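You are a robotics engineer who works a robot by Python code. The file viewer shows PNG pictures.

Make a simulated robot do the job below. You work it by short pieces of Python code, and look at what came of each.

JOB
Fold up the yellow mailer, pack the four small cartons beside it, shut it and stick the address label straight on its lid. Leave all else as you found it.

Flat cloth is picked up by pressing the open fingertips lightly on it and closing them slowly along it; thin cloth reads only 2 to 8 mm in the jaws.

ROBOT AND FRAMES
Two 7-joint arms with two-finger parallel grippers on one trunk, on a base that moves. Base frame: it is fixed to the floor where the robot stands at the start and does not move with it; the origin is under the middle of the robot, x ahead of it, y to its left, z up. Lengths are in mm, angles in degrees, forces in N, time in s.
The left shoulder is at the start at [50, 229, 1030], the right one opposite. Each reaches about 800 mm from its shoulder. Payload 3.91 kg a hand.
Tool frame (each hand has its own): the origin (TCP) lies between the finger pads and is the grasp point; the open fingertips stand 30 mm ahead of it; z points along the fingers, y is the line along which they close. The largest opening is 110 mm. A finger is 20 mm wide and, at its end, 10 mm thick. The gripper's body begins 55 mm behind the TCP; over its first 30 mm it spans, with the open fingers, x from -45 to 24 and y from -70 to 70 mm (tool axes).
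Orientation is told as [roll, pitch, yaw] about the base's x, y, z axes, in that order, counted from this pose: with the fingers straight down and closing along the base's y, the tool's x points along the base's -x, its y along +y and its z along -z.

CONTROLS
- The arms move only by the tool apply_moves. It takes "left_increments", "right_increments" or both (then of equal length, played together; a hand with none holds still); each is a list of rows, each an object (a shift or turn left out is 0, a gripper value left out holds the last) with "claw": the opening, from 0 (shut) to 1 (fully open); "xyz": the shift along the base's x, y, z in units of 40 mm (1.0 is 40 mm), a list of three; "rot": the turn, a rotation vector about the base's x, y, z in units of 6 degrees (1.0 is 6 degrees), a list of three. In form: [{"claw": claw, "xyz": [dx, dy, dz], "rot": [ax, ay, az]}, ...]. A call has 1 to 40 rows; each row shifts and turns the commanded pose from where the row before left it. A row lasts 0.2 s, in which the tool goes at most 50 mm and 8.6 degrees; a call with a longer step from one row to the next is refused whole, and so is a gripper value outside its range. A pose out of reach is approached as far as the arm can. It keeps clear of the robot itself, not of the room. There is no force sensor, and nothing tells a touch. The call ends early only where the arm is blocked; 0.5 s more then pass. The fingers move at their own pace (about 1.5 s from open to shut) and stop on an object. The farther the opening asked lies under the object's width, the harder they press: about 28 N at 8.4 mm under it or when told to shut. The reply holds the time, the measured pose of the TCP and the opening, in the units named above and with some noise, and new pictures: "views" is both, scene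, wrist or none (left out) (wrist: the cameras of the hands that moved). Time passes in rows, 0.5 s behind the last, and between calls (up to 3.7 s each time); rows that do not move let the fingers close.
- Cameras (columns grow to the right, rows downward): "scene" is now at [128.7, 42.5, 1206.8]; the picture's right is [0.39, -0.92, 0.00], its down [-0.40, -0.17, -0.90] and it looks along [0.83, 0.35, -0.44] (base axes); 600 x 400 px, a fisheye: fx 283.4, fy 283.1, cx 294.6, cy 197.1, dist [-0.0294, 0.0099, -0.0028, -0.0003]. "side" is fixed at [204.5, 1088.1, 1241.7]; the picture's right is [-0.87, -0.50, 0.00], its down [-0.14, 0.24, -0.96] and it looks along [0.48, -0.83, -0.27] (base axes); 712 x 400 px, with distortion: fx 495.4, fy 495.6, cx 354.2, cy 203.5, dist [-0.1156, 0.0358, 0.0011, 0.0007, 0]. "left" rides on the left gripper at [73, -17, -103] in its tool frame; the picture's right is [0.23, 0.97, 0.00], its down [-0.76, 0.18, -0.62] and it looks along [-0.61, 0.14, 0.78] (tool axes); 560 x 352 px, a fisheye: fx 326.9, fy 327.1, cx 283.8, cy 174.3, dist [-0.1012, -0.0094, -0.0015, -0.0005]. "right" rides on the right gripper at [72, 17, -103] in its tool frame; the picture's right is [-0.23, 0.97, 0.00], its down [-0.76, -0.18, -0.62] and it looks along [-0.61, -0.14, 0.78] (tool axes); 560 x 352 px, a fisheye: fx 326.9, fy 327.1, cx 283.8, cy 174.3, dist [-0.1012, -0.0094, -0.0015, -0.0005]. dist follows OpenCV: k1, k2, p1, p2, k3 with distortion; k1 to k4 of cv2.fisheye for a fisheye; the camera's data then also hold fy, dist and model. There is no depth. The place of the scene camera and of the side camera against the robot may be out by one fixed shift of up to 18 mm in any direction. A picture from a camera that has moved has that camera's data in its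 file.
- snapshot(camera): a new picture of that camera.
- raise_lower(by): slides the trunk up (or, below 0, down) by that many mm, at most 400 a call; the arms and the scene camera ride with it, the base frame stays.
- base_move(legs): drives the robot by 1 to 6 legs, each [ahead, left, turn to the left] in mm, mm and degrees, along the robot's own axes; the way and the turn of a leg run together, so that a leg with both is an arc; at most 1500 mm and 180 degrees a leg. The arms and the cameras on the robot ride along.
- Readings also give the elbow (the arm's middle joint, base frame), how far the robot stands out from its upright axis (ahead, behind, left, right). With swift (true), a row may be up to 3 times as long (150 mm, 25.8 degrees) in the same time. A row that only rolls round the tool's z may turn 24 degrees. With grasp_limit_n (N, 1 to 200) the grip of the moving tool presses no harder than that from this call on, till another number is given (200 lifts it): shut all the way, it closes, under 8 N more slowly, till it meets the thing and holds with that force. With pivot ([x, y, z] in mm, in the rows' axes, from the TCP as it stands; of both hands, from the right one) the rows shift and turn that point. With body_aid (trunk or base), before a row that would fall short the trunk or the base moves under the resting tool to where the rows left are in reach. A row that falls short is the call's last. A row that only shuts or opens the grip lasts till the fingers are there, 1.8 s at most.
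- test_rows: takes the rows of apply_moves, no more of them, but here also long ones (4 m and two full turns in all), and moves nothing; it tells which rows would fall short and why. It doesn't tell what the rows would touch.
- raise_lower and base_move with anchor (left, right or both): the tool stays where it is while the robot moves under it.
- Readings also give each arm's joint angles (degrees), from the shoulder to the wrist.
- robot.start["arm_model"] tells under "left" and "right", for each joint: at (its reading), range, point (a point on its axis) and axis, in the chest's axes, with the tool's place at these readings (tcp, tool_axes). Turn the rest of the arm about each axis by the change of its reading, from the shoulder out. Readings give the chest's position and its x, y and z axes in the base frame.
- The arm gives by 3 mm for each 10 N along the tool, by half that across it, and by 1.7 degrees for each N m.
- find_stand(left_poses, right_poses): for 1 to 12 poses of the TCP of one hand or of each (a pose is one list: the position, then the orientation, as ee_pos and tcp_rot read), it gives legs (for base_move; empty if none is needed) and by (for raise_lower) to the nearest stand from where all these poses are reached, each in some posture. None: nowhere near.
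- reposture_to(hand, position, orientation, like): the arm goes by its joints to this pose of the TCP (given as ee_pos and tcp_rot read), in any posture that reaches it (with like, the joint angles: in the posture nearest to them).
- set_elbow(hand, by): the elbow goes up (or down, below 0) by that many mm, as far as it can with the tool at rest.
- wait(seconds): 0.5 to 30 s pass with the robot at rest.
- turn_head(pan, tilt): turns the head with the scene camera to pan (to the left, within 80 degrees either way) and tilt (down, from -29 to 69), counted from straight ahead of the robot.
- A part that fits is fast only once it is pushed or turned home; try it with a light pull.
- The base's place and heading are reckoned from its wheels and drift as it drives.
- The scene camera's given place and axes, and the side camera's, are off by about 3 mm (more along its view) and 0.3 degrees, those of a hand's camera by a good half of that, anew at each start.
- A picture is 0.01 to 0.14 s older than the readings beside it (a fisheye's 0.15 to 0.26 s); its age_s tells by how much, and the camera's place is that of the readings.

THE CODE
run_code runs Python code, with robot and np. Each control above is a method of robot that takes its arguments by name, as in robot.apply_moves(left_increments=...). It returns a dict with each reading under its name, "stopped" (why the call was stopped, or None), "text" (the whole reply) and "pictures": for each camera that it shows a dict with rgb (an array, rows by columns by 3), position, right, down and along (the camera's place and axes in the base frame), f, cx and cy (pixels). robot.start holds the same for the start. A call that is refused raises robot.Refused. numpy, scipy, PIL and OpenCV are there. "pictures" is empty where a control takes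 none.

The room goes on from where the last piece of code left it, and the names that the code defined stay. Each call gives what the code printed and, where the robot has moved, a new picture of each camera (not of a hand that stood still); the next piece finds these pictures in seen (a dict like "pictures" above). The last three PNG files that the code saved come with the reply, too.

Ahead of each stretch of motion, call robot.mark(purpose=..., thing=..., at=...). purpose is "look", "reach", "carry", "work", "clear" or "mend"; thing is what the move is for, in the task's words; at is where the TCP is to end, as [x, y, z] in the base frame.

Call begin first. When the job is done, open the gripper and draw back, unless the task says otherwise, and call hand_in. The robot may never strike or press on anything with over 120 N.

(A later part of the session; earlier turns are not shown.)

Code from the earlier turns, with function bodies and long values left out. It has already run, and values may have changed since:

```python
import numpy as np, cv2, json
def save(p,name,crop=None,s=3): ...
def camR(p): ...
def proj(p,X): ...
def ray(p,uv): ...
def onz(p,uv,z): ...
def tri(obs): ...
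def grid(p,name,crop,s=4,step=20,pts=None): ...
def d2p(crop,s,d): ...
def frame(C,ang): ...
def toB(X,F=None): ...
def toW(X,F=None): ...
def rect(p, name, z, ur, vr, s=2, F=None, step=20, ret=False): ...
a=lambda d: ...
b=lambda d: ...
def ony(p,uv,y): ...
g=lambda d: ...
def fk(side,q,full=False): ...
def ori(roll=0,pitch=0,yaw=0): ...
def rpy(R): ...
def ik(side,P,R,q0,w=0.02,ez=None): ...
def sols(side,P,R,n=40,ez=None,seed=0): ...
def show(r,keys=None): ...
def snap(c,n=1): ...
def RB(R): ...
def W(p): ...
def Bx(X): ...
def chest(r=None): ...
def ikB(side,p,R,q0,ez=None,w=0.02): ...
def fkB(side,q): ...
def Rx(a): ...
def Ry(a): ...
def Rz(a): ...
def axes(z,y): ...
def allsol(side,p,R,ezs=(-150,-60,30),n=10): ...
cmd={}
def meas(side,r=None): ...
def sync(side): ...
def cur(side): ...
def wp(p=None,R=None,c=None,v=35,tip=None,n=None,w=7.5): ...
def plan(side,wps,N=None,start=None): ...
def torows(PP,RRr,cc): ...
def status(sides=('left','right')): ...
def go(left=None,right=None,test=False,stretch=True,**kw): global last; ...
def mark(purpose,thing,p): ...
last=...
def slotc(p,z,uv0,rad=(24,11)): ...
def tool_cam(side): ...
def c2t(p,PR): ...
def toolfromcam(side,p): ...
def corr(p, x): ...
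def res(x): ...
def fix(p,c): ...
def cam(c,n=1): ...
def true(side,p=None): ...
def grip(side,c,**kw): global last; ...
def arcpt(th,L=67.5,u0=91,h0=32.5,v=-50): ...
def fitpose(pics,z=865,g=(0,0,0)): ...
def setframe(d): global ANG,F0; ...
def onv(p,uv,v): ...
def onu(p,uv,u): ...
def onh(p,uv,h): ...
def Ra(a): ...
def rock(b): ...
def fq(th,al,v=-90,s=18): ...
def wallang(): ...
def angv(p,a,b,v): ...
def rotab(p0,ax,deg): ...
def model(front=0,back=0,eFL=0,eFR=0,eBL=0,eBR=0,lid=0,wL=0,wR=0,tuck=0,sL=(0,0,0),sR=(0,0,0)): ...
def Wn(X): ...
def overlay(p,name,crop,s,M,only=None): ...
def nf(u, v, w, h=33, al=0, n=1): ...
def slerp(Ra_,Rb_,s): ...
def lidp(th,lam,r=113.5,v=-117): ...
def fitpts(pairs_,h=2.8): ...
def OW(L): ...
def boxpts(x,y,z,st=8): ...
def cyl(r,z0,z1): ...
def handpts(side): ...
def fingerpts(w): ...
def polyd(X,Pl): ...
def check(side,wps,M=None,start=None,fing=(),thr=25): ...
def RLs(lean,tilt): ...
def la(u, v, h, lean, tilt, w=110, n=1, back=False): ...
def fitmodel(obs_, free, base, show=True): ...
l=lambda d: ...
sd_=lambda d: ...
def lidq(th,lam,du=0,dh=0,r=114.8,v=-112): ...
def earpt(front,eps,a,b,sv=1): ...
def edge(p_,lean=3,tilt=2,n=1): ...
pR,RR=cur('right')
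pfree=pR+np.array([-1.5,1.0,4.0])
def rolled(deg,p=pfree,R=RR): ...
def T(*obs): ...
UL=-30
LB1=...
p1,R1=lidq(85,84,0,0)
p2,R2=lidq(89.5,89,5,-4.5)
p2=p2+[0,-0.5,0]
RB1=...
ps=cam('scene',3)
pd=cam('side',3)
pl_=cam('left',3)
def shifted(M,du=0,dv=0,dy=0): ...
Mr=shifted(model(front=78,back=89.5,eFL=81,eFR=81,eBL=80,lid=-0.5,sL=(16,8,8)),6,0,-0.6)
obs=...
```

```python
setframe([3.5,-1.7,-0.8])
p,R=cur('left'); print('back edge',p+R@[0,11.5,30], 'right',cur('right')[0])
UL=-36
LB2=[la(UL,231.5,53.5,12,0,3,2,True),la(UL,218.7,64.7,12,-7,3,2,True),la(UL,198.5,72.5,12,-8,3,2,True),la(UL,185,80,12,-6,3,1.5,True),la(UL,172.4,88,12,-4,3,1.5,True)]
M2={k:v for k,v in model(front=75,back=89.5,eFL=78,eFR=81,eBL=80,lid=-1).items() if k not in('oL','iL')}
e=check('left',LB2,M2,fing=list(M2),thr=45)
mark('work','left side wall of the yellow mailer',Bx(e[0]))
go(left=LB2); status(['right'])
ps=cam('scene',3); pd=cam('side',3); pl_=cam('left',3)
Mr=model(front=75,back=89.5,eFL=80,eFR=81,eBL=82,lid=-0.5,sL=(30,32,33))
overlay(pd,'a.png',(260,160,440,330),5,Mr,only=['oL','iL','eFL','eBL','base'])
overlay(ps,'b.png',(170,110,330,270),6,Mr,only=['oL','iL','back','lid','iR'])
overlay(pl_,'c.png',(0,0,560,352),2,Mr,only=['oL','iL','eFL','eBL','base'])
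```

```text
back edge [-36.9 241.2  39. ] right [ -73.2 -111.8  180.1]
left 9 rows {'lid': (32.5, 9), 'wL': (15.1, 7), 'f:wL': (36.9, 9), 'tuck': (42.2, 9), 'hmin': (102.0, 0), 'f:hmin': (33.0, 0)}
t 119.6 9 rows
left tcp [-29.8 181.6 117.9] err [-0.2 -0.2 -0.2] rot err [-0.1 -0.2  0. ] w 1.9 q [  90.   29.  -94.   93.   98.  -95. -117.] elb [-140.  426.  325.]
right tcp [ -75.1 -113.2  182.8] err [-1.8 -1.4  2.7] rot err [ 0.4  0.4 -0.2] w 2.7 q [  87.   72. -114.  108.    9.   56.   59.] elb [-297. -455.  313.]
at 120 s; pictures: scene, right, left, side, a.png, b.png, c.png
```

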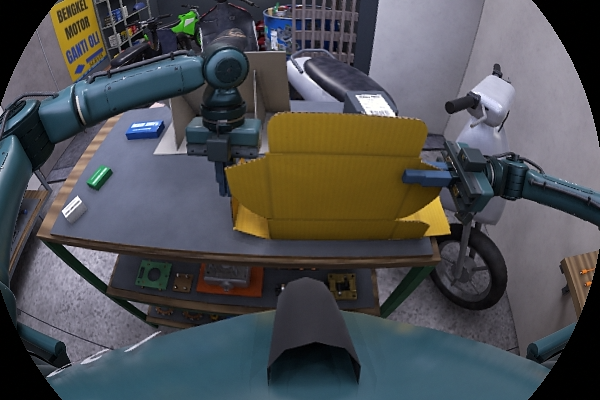

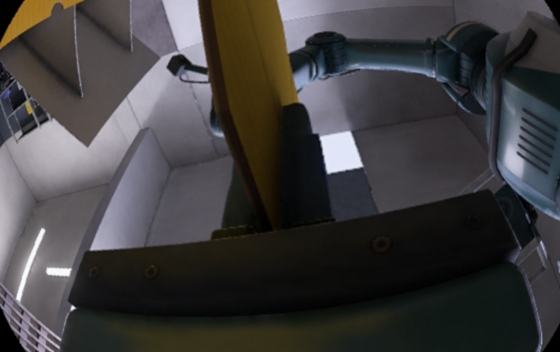

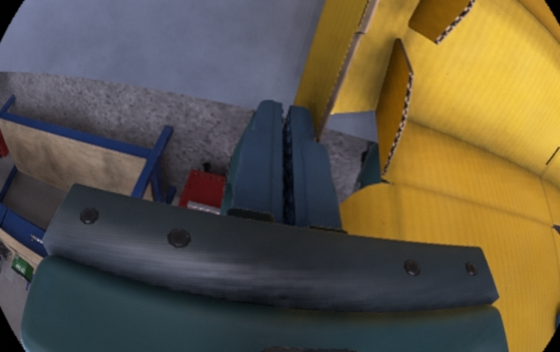

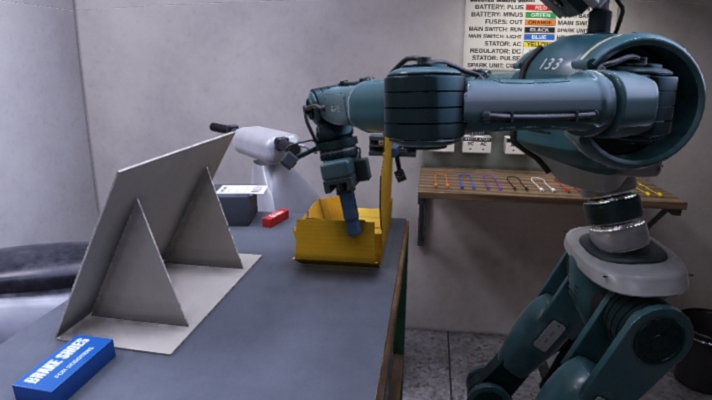

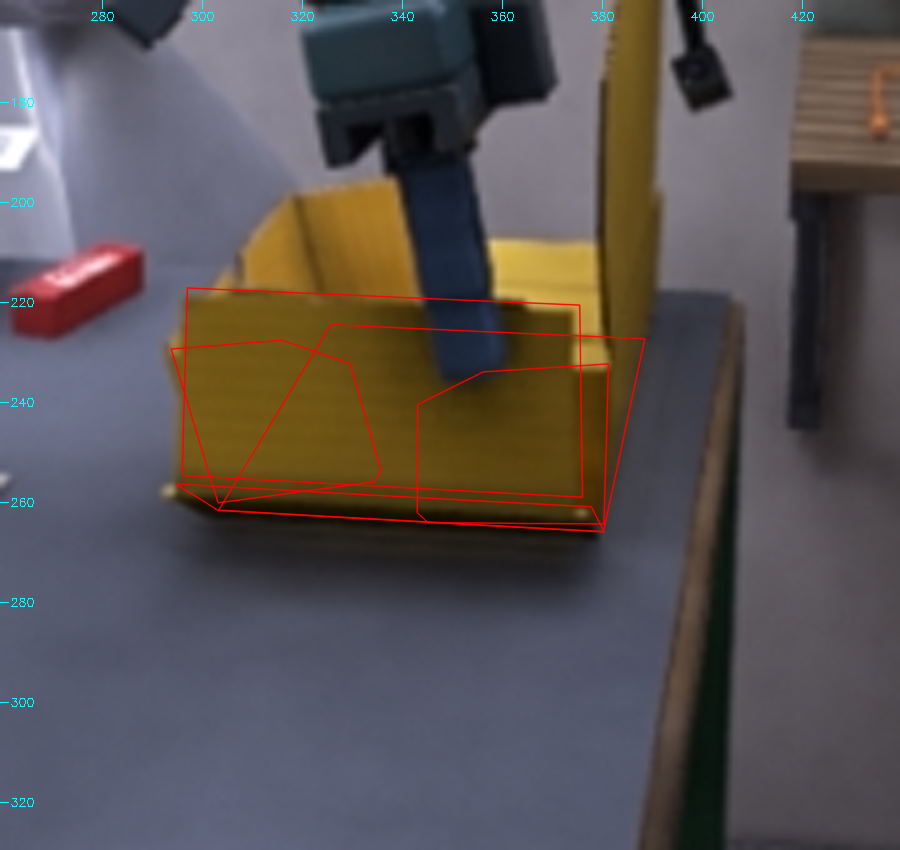

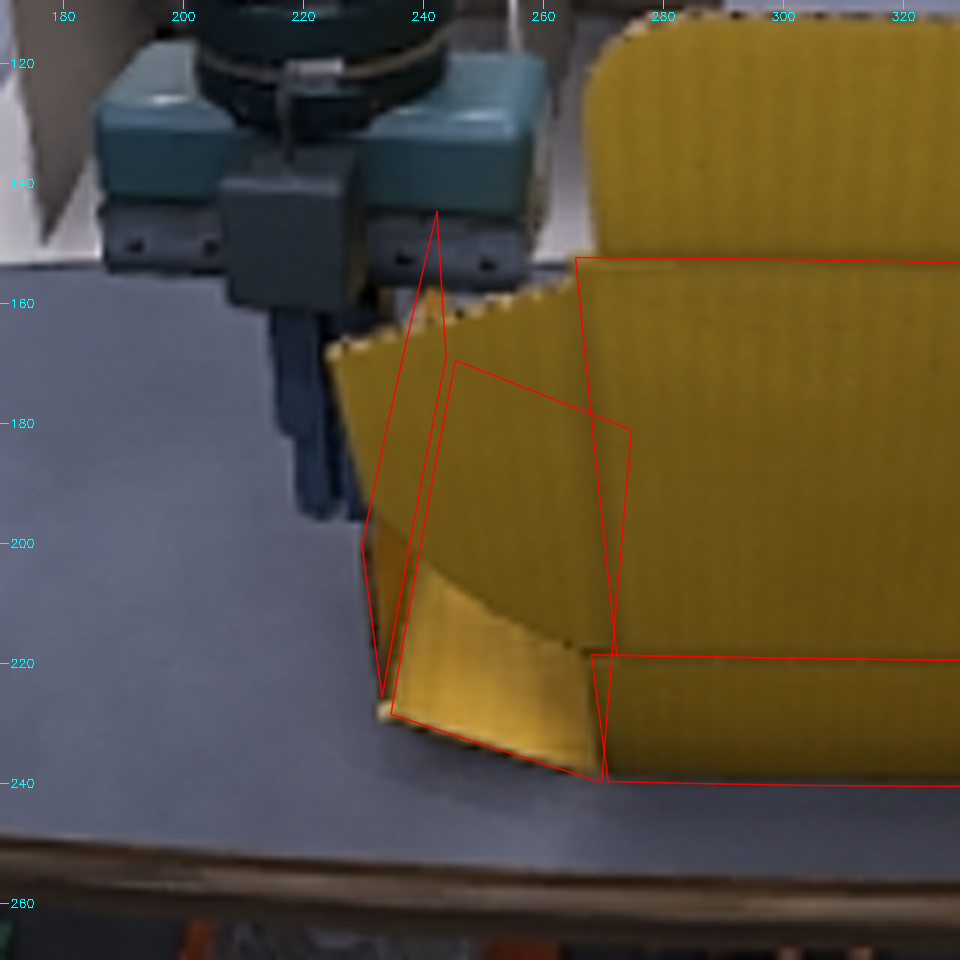

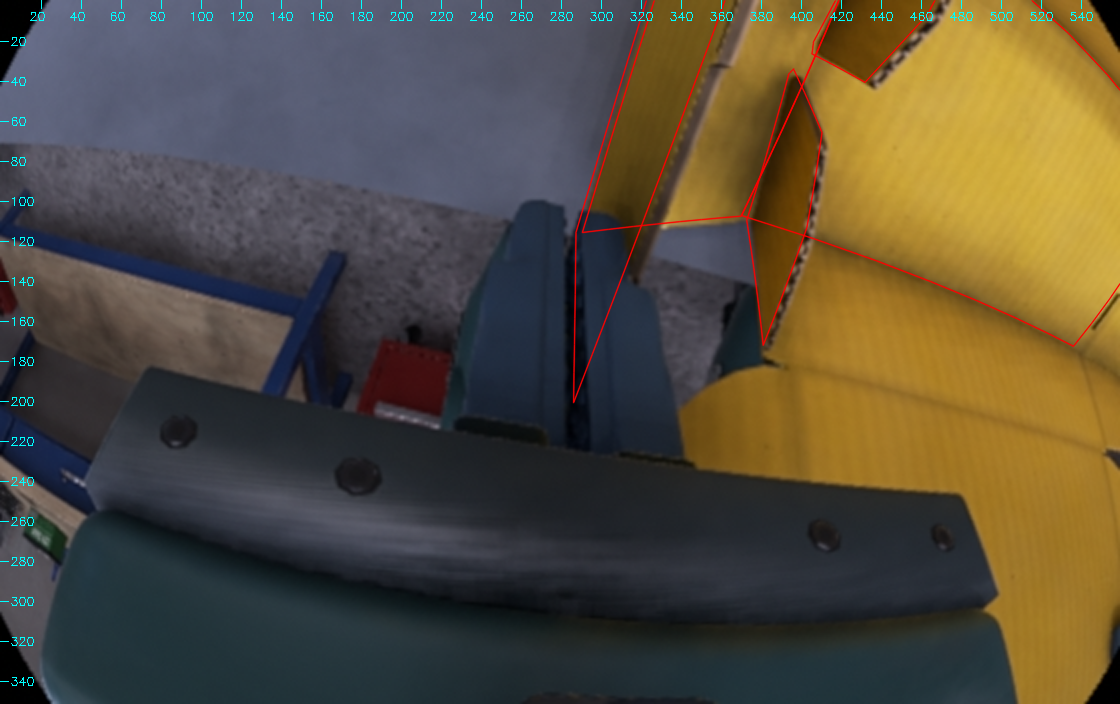

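```python
LB3=[la(UL,161,94,12,-3,6,1,True),la(UL,148.5,99,12,-1,14,1,True),la(UL,122.5,104.5,12,3,30,2,True),la(UL,96,103.3,12,6,46,2,True),la(UL,74.5,96.5,12,9,60,2,True)]
e=check('left',LB3,M2,fing=list(M2),thr=45)
mark('work','left side wall of the yellow mailer',Bx(e[0]))
go(left=LB3); status(['right'])
ps=cam('scene',3); pd=cam('side',3); pl_=cam('left',3)
Mr=model(front=77,back=89.5,eFL=89,eFR=81,eBL=89,lid=-0.5,sL=(87,33,33))
overlay(pd,'a.png',(260,160,440,330),5,Mr,only=['oL','iL','eFL','eBL','base'])
overlay(ps,'b.png',(200,110,360,270),6,Mr,only=['oL','iL','back','lid','iR'])
overlay(pl_,'c.png',(0,0,560,352),2,Mr,only=['oL','iL','eFL','eBL','base'])
```

```text
left 8 rows {'f:back': (39.0, 8), 'f:eBL': (30.2, 8), 'lid': (15.3, 8), 'f:lid': (28.9, 8), 'wL': (13.5, 8), 'f:wL': (28.3, 8), 'tuck': (20.3, 8), 'hmin': (156.8, 8), 'f:hmin': (82.2, 8)}
t 121.6 8 rows
left tcp [-31.3 117.1 119. ] err [-0.1 -1.6 -0.4] rot err [-0.1 -0.1  0.3] w 59.8 q [  86.   26.  -88.   92.  101.  -87. -114.] elb [-136.  412.  300.]
right tcp [ -74.3 -113.   182.5] err [-1.1 -1.2  2.4] rot err [ 0.4 -0.  -0.4] w 2.7 q [  86.   73. -112.  108.    9.   56.   59.] elb [-297. -457.  307.]
at 122 s; pictures: scene, right, left, side, a.png, b.png, c.png
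```

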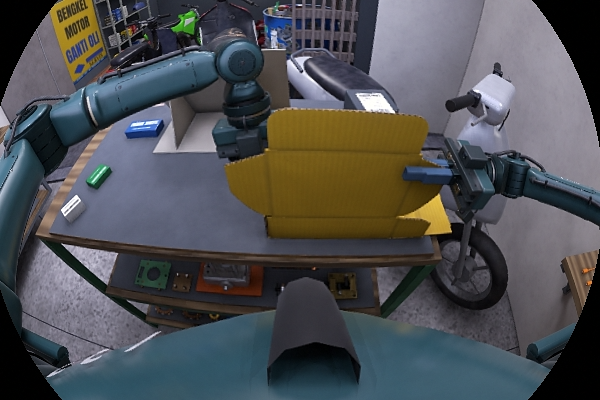

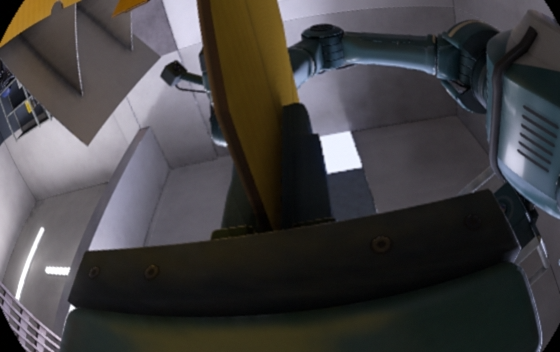

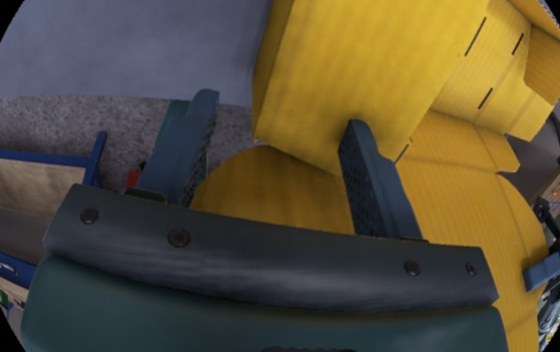

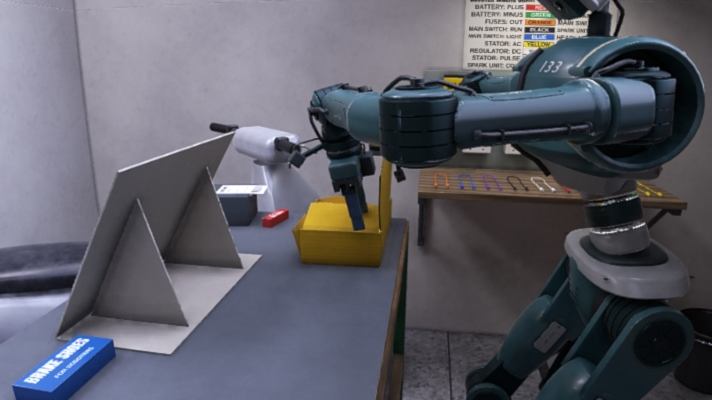

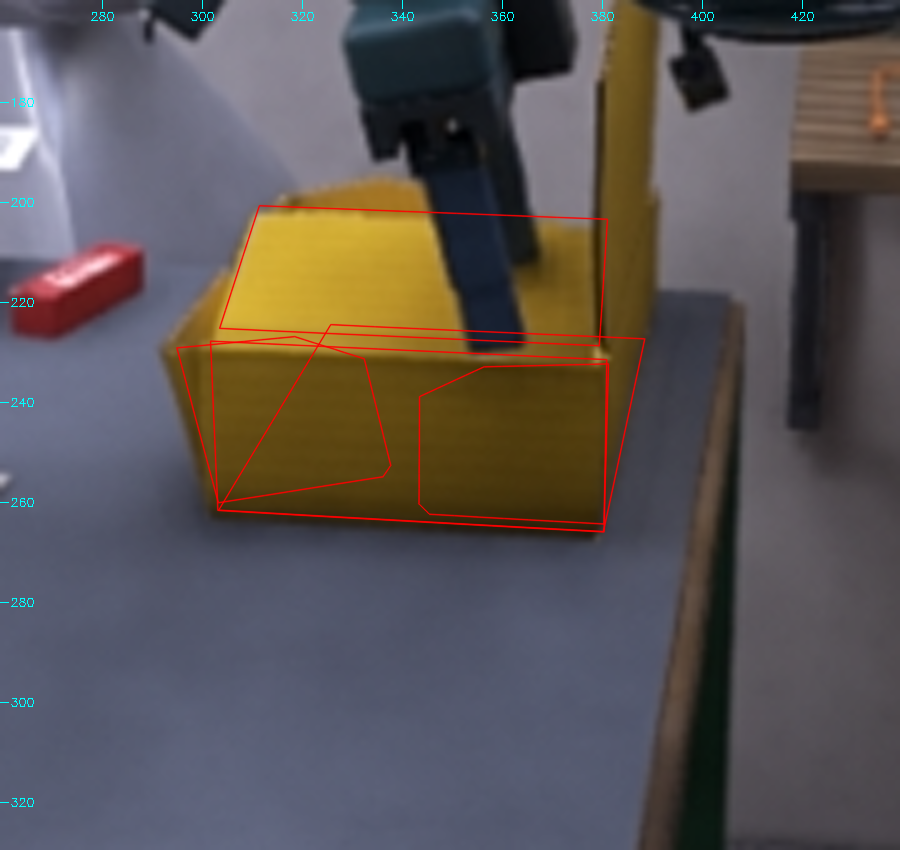

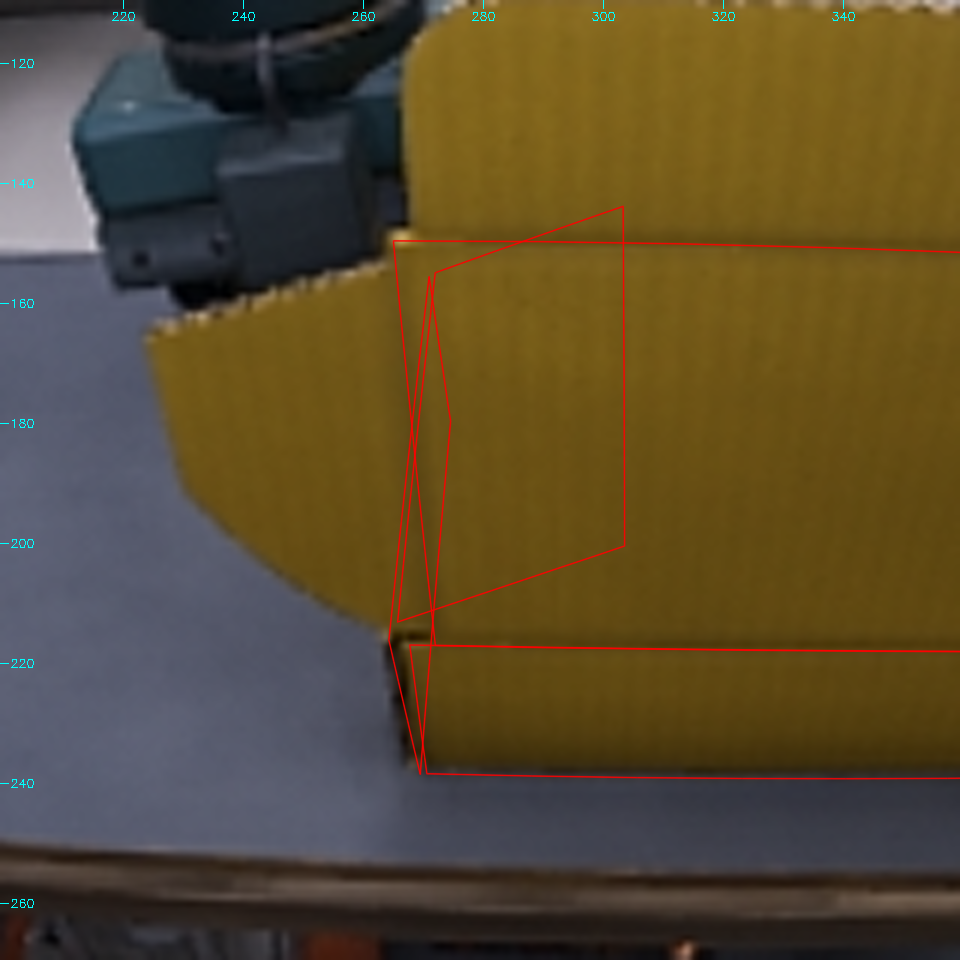

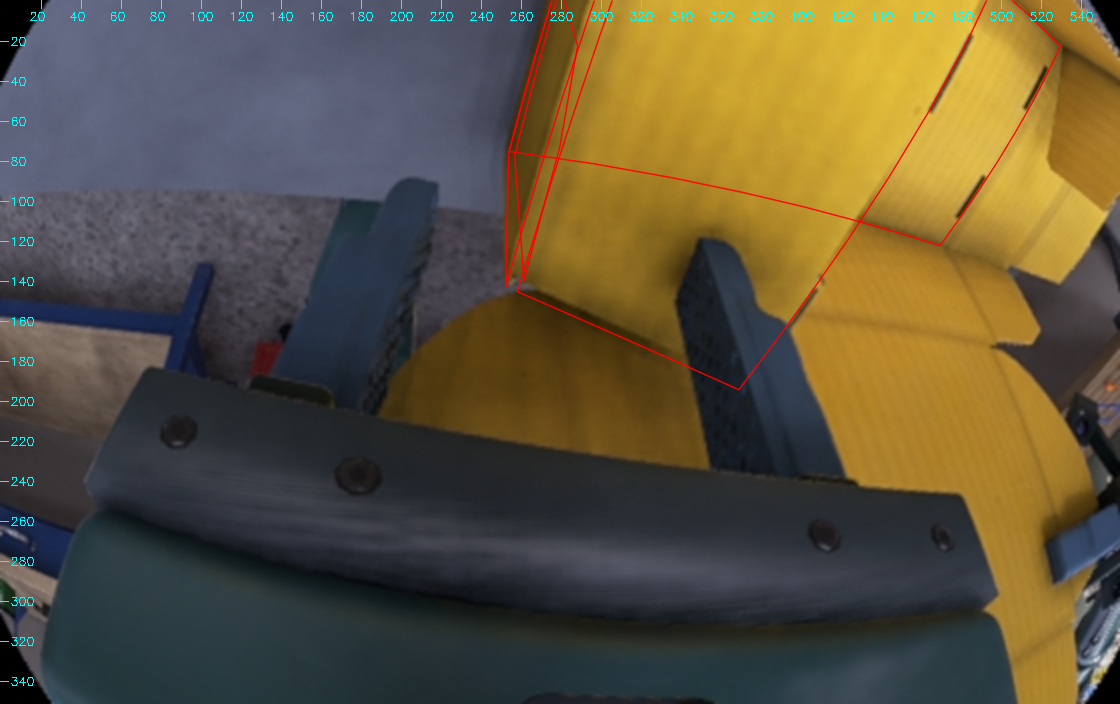

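```python
def lp(u,v,h,lean,tilt,w,n=1): return wp([u,v,h],RLs(lean,tilt),c=w,tip=[0,w/2,30],n=n)   # pad edge of the left hand's inner fingertip
LB4=[la(UL,68,85.5,12,9,50,1.5,True),lp(UL,76,75.5,12,8,42,1.5),lp(UL,75.3,62,12,4,41,1.5),lp(UL,79,48,12,0,37,2),lp(UL,88,35.5,12,0,28,2),lp(UL,97.5,28.5,12,0,18.3,2)]
e=check('left',LB4,M2,fing=['back','lid','base'],thr=45)
mark('work','left side wall of the yellow mailer',Bx(e[0]))
go(left=LB4); status(['right']); print([l for l in last['text'].split('\n') if ':' not in l or 'click' in l or 'sound' in l or 'hear' in l])
ps=cam('scene',3); pd=cam('side',3); pl_=cam('left',3)
Mr=model(front=82,back=89.5,eFL=89,eFR=81,eBL=89,lid=-0.5,sL=(89,83,83))
overlay(pd,'a.png',(260,160,440,330),5,Mr,only=['oL','iL','eFL','eBL','base'])
overlay(ps,'b.png',(200,110,360,270),6,Mr,only=['oL','iL','back','lid','iR'])
overlay(pl_,'c.png',(0,0,560,352),2,Mr,only=['oL','iL','eFL','eBL','base'])
```

```text
left 11 rows {'f:base': (24.1, 11), 'f:back': (27.9, 4), 'eFL': (41.9, 11), 'lid': (14.4, 11), 'f:lid': (28.5, 4), 'wL': (13.4, 1), 'tuck': (20.3, 0), 'hmin': (106.7, 11), 'f:hmin': (26.4, 11)}
STOPPED stopped in row 9 (left hand): the arm was blocked; the commanded pose is now the measured one 
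 t: 123.8
left_ee_pos: [637.7, 321.8, 963.3]
left_tcp_rot: [1.8, -11.6, -158.9]
left_width: 46.7
left_joint angles: [87.8, 18.5, -92.0, 86.6, 99.4, -90.2, -113.5]
left_elbow: [447.5, 543.1, 1166.9]
right_ee_pos: [672.0, 106.2, 1044.5]
right_tcp_rot: [-113.9, -88.8, -134.3]
right_width: 2.7
right_joint angles: [87.0, 73.2, -112.1, 108.4, 8.6, 55.7, 60.0]
right_elbow: [587.4, -299.5, 1162.7]
left joints allow a turn about the tool's z of: [60.0, -290.0]
trunk travel left (down, up): [-399.0, 104.0]
robot x, y, heading: [239.3, 118.2, 22.6]
stands out: [562.0, 295.0, 368.0, 585.0]
chest position: [241.5, 121.7, 1177.9]
chest axes: [[0.9226, 0.3857, 0.0016], [-0.3857, 0.9226, -0.0005], [-0.0017, -0.0002, 1.0]]
head pan, tilt: [0.0, 49.9]
stopped in row 9 (left hand): the arm was blocked; the commanded pose is now the measured one
left tcp [-26.9  99.9 101.3] err [ 2.8 -6.8 43.5] rot err [-1.8 -0.4 -0.1] w 46.7 q [  88.   18.  -92.   87.   99.  -90. -114.] elb [-122.  376.  305.]
right tcp [ -74.3 -113.2  182.5] err [-1.1 -1.4  2.4] rot err [ 0.5 -0.1 -0.6] w 2.7 q [  87.   73. -112.  108.    9.   56.   60.] elb [-302. -459.  301.]
right tcp [ -74.3 -113.2  182.5] err [-1.1 -1.4  2.4] rot err [ 0.5 -0.1 -0.6] w 2.7 q [  87.   73. -112.  108.    9.   56.   60.] elb [-302. -459.  301.]
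[]
at 124 s; pictures: scene, left, side, a.png, b.png, c.png
```

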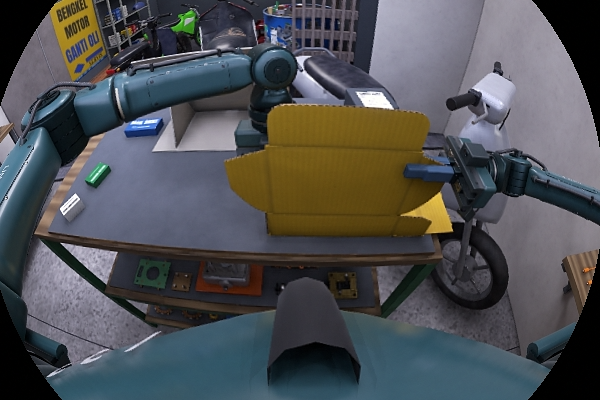

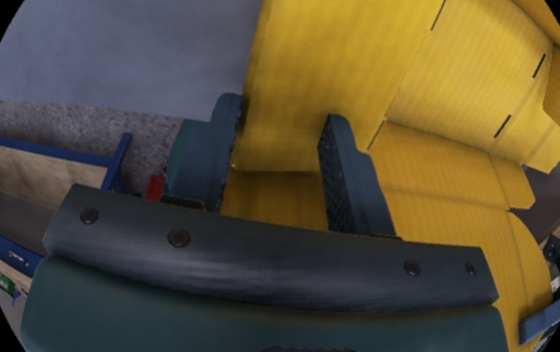

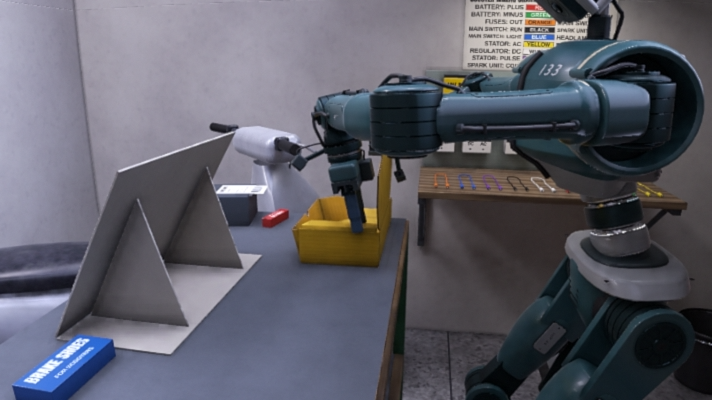

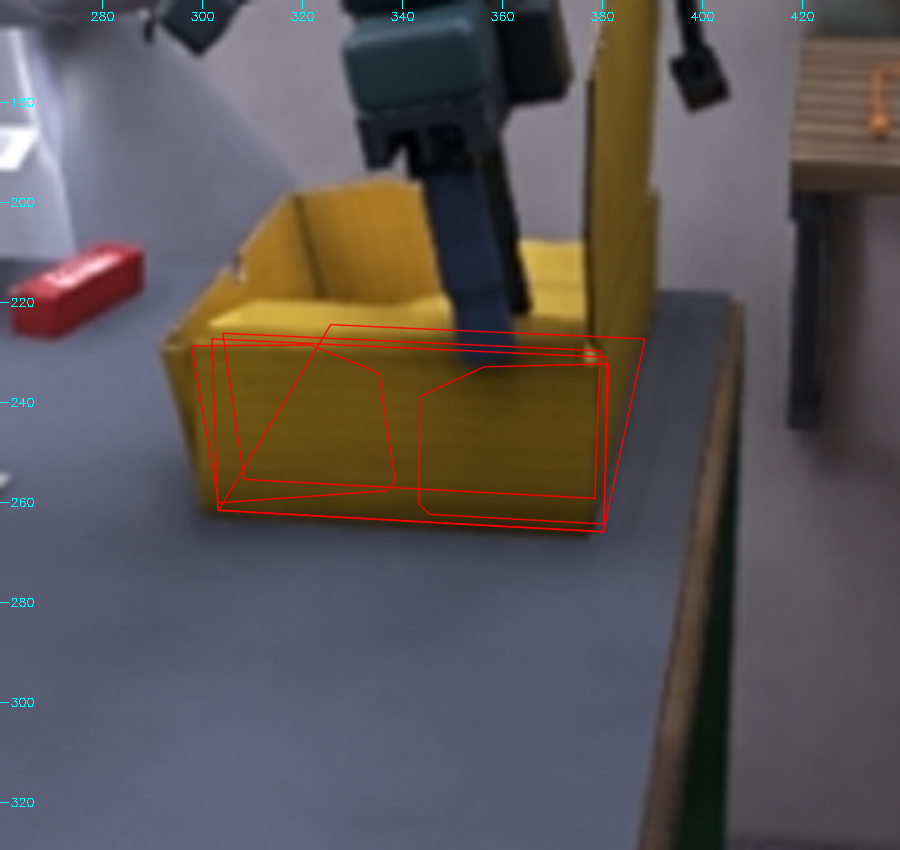

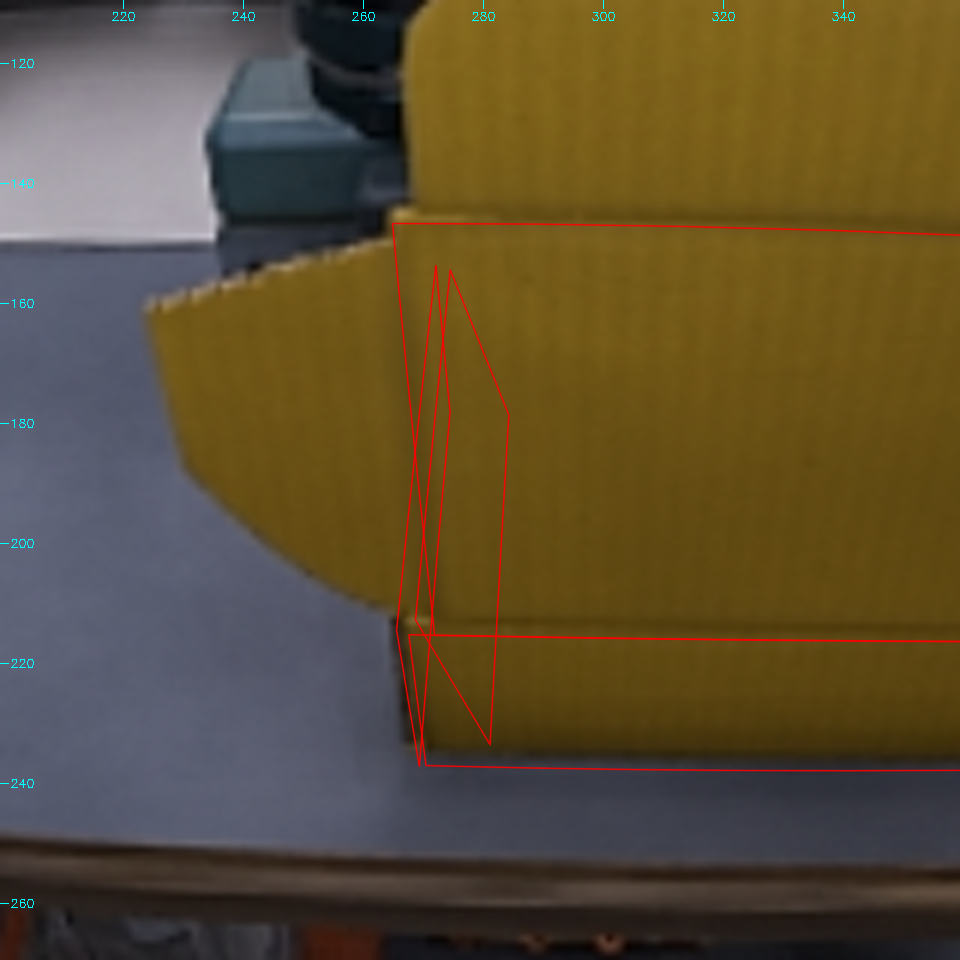

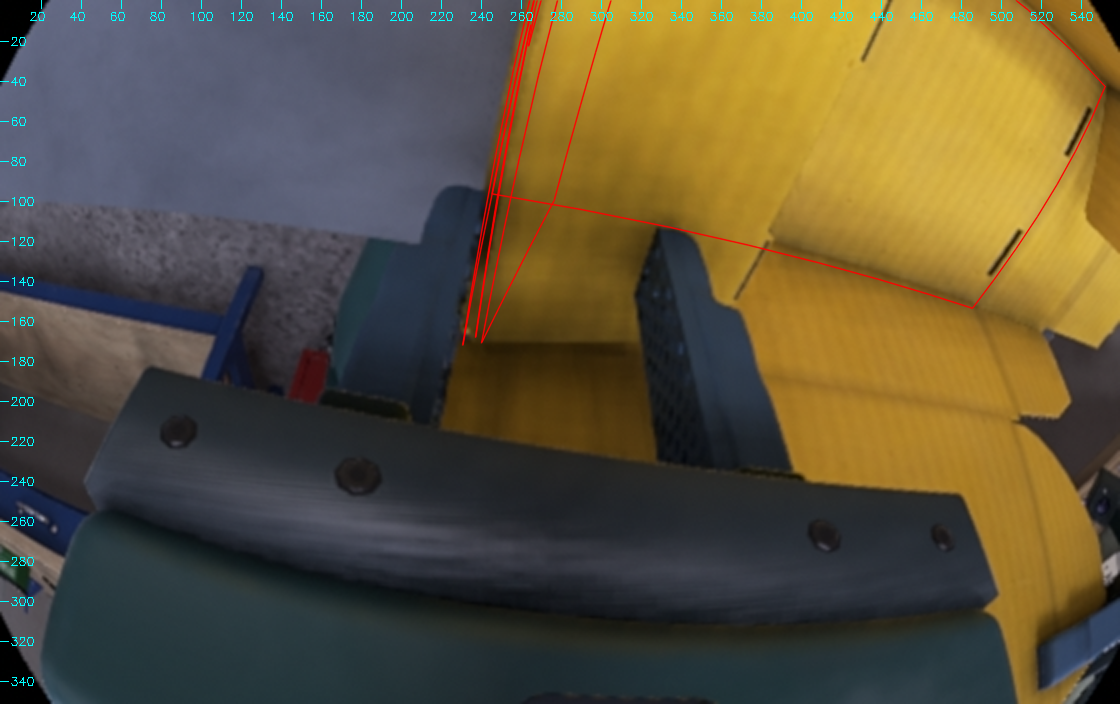

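```python
ps=cam('scene',8); pd=cam('side',10); pl_=cam('left',6); pr=cam('right',4)
def enh(p,g=0.7):
    q=dict(p); q['rgb']=(255*(p['rgb']/255.)**g).astype(np.uint8); return q
grid(enh(pd),'a.png',(280,190,400,275),10,10); grid(enh(pl_),'b.png',(190,0,420,230),5,20); grid(enh(ps,.5),'c.png',(240,190,300,250),14,10)
status(); print(cmd['left'][2]); true('left',pl_)
```

```text
left tcp [-26.9  99.9 101.3] err [0. 0. 0.] rot err [0. 0. 0.] w 46.7 q [  88.   18.  -92.   87.   99.  -90. -114.] elb [-122.  376.  305.]
right tcp [ -74.3 -113.2  182.5] err [-1.1 -1.4  2.4] rot err [ 0.5 -0.1 -0.6] w 2.7 q [  87.   73. -112.  108.    9.   56.   60.] elb [-302. -459.  301.]
18.3
left cam-derived tcp [-25.8  97.  101.5] err [ 1.1 -2.9  0.2] rot [ 0.1 -0.3 -0.1]
at 124 s; pictures: a.png, b.png, c.png
```

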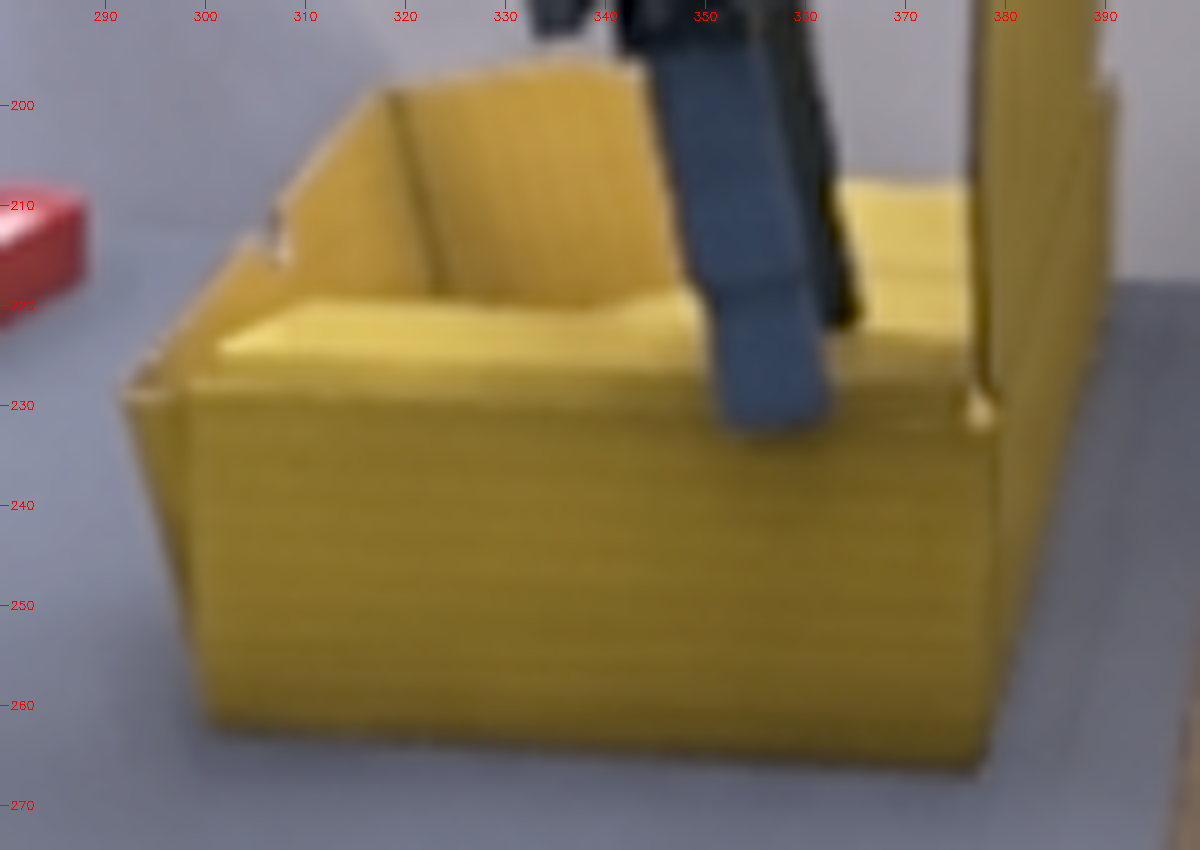

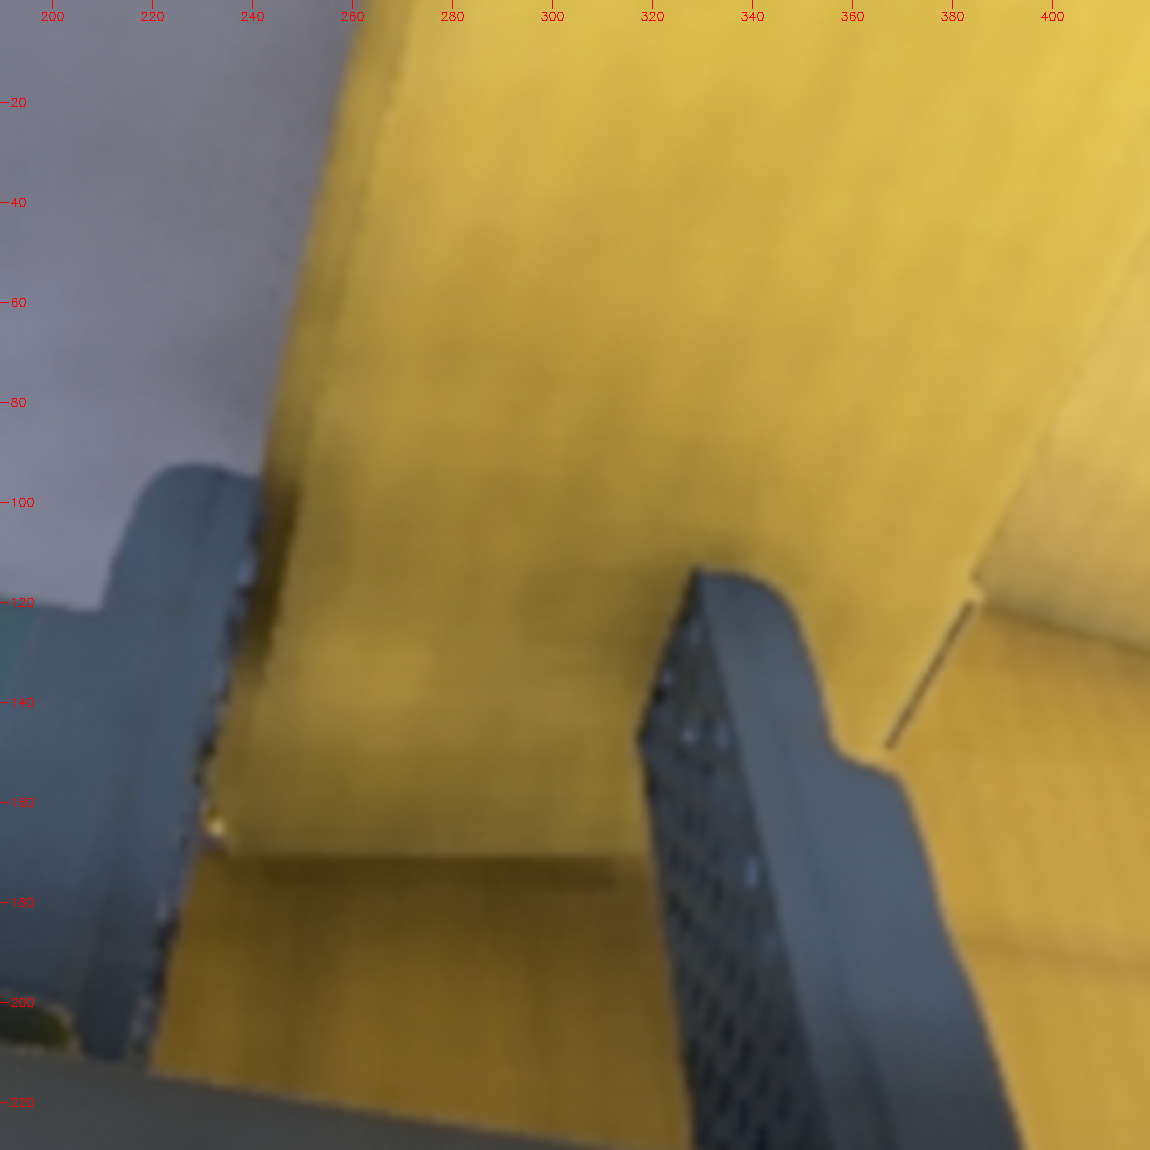

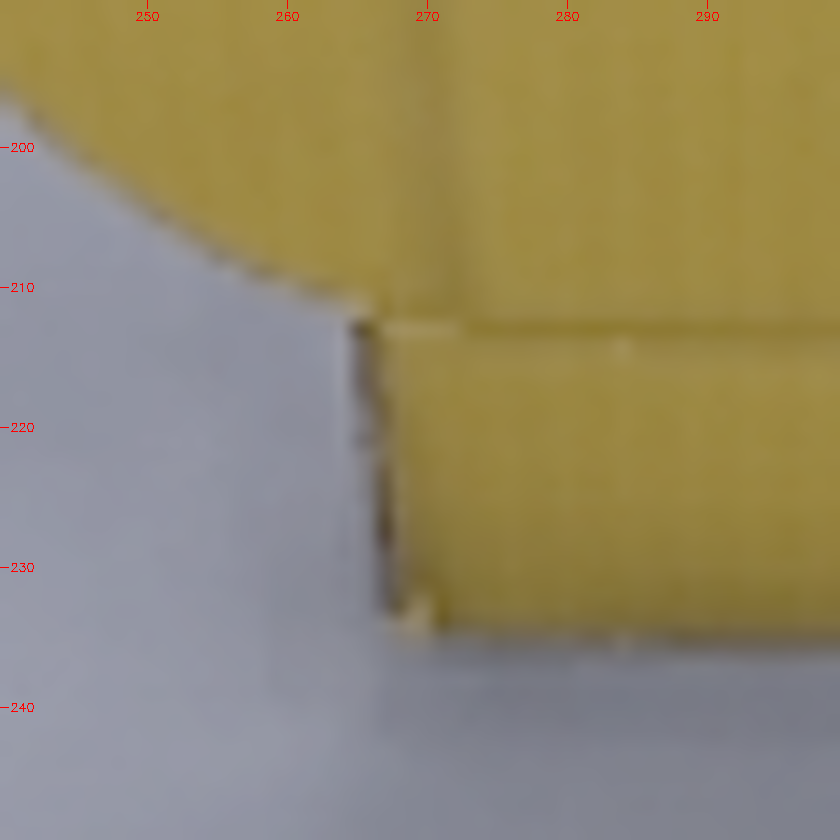

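```python
r=robot.snapshot(camera='left'); print(r['text'])
obs=[(pd,'oL',1,(300.2,262.8)),(pd,'oL',0,(377.8,267)),(pd,'oL',2,(298.4,228.6)),(pd,'oL',3,(378.8,232.4)),(pd,'eFL',1,(291.8,229.5)),(pd,'iL',2,(310,219.9)),
(ps,'oL',3,(264.8,212.5)),(ps,'oL',0,(267.3,233.8)),(ps,'back',1,(0,0)),(pl_,'oL',3,(231.5,169)),(pl_,None,(-24,0,0),(0,0))]
obs=[o for o in obs if o[3]!=(0,0)]
f=fitmodel(obs,dict(du=4,dv=0,sL0=87,sL2=50,front=74),dict(sL=(87,45,50),back=90,eFL=89,eBL=89))
rect(pl_,'a.png',865,(-100,110),(-150,60),4)
print(fitpose({'left':pl_},g=(2,0,0)))
```

```text
taken
{'du': 4.0, 'dv': 4.6, 'sL0': 92.6, 'sL2': 52.0, 'front': 76.5} res [ 0.2 -0.5  0.1 -0.4  1.3 -1.4 -0.1 -1.6  0.   0.2  0.9  0.   0.8 -0.  -0.3  1.4 -0.4 -2. ]
Traceback (most recent call last):
  File "code73", line 7, in <module>
    print(fitpose({'left':pl_},g=(2,0,0)))
          ~~~~~~~^^^^^^^^^^^^^^^^^^^^^^^^
  File "code26", line 12, in fitpose
    s=least_squares(lambda x:(a[:,:2]@Rz(x[2])[:2,:2].T+x[:2]-a[:,2:]).ravel(),[0,0,0],loss='soft_l1'); print('pose',np.round(s.x,2)); return s.x
  File "code26", line 12, in <lambda>
    s=least_squares(lambda x:(a[:,:2]@Rz(x[2])[:2,:2].T+x[:2]-a[:,2:]).ravel(),[0,0,0],loss='soft_l1'); print('pose',np.round(s.x,2)); return s.x
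                              ~^^^^^^
IndexError: too many indices for array: array is 1-dimensional, but 2 were indexed
at 124 s; pictures: a.png
```

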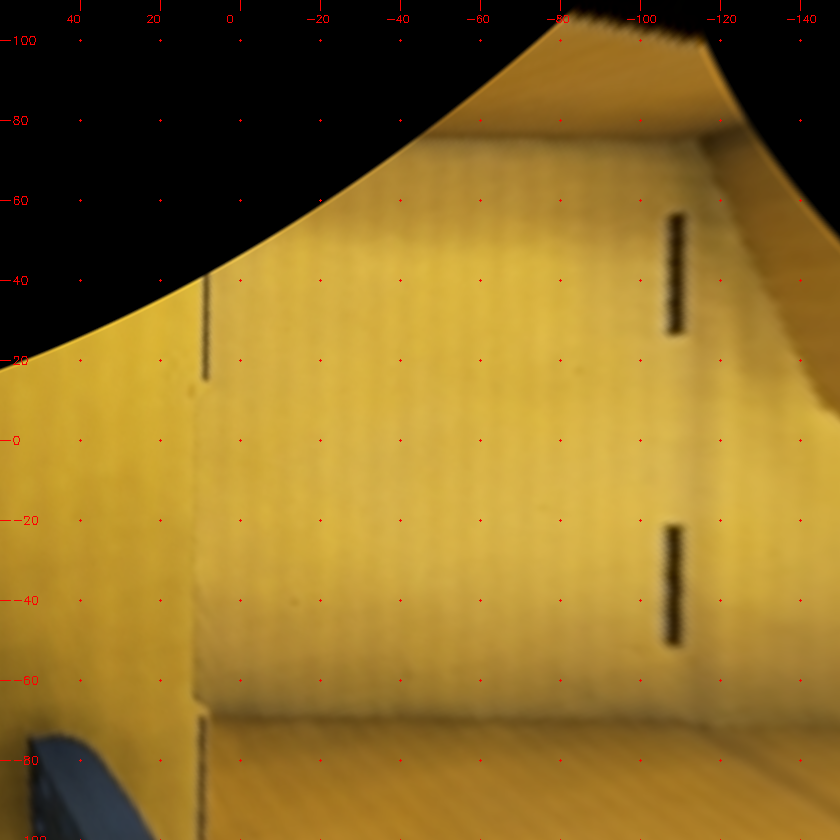

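```python
for i in range(2):
    last=robot.wait(seconds=0.5); status()
pl_=cam('left',4); P_,R_=true('left',pl_); true('right')
w=last['left_width']
pts=[proj(pl_,Wn(P_+R_@[x,y,30]))[0] for x in (10,-10) for y in (-w/2,w/2)]
print(np.round(pts,1)); print('A',P_+R_@[0,w/2,30],'B',P_+R_@[0,-w/2,30])
Mr=shifted(model(front=75,back=90,eFL=89,eFR=81,eBL=89,lid=-0.5,sL=(88,45,52)),2.6,0.3,-0.5)
overlay(enh(pl_),'c.png',(200,0,440,240),5,Mr,only=['oL','iL','back','lid'])
overlay(enh(cam('side',6)),'a.png',(280,190,400,275),10,Mr,only=['oL','iL','eFL','front','back'])
```

```text
left tcp [-25.6  98.6 101.1] err [ 1.3 -1.3 -0.2] rot err [ 0.4 -0.3 -0.1] w 37.7 q [  88.   18.  -92.   86.   99.  -90. -113.] elb [-121.  373.  304.]
right tcp [ -74.4 -112.9  183.9] err [-1.2 -1.   3.8] rot err [ 0.5  0.  -0.7] w 2.7 q [  87.   73. -112.  108.    9.   56.   60.] elb [-299. -459.  301.]
left tcp [-25.6  98.6 101.1] err [ 1.3 -1.3 -0.2] rot err [ 0.4 -0.2 -0.1] w 37.5 q [  88.   18.  -92.   86.   99.  -90. -113.] elb [-121.  373.  304.]
right tcp [ -74.4 -112.9  183.9] err [-1.2 -1.   3.8] rot err [ 0.5  0.  -0.7] w 2.7 q [  87.   73. -112.  108.    9.   56.   60.] elb [-299. -459.  301.]
left cam-derived tcp [-26.6  97.1 101.4] err [ 0.3 -2.7  0.1] rot [ 0.4 -0.2 -0.1]
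right cam-derived tcp [ -73.1 -113.8  183.7] err [ 0.2 -2.   3.6] rot [ 0.6  0.1 -0.6]
[[244.9  94.1]
 [326.1 110.9]
 [237.8 131.3]
 [314.1 146. ]]
A [-32.6  77.7  72.5] B [-32.5 115.2  71.6]
at 125 s; pictures: scene, side, c.png, a.png
```

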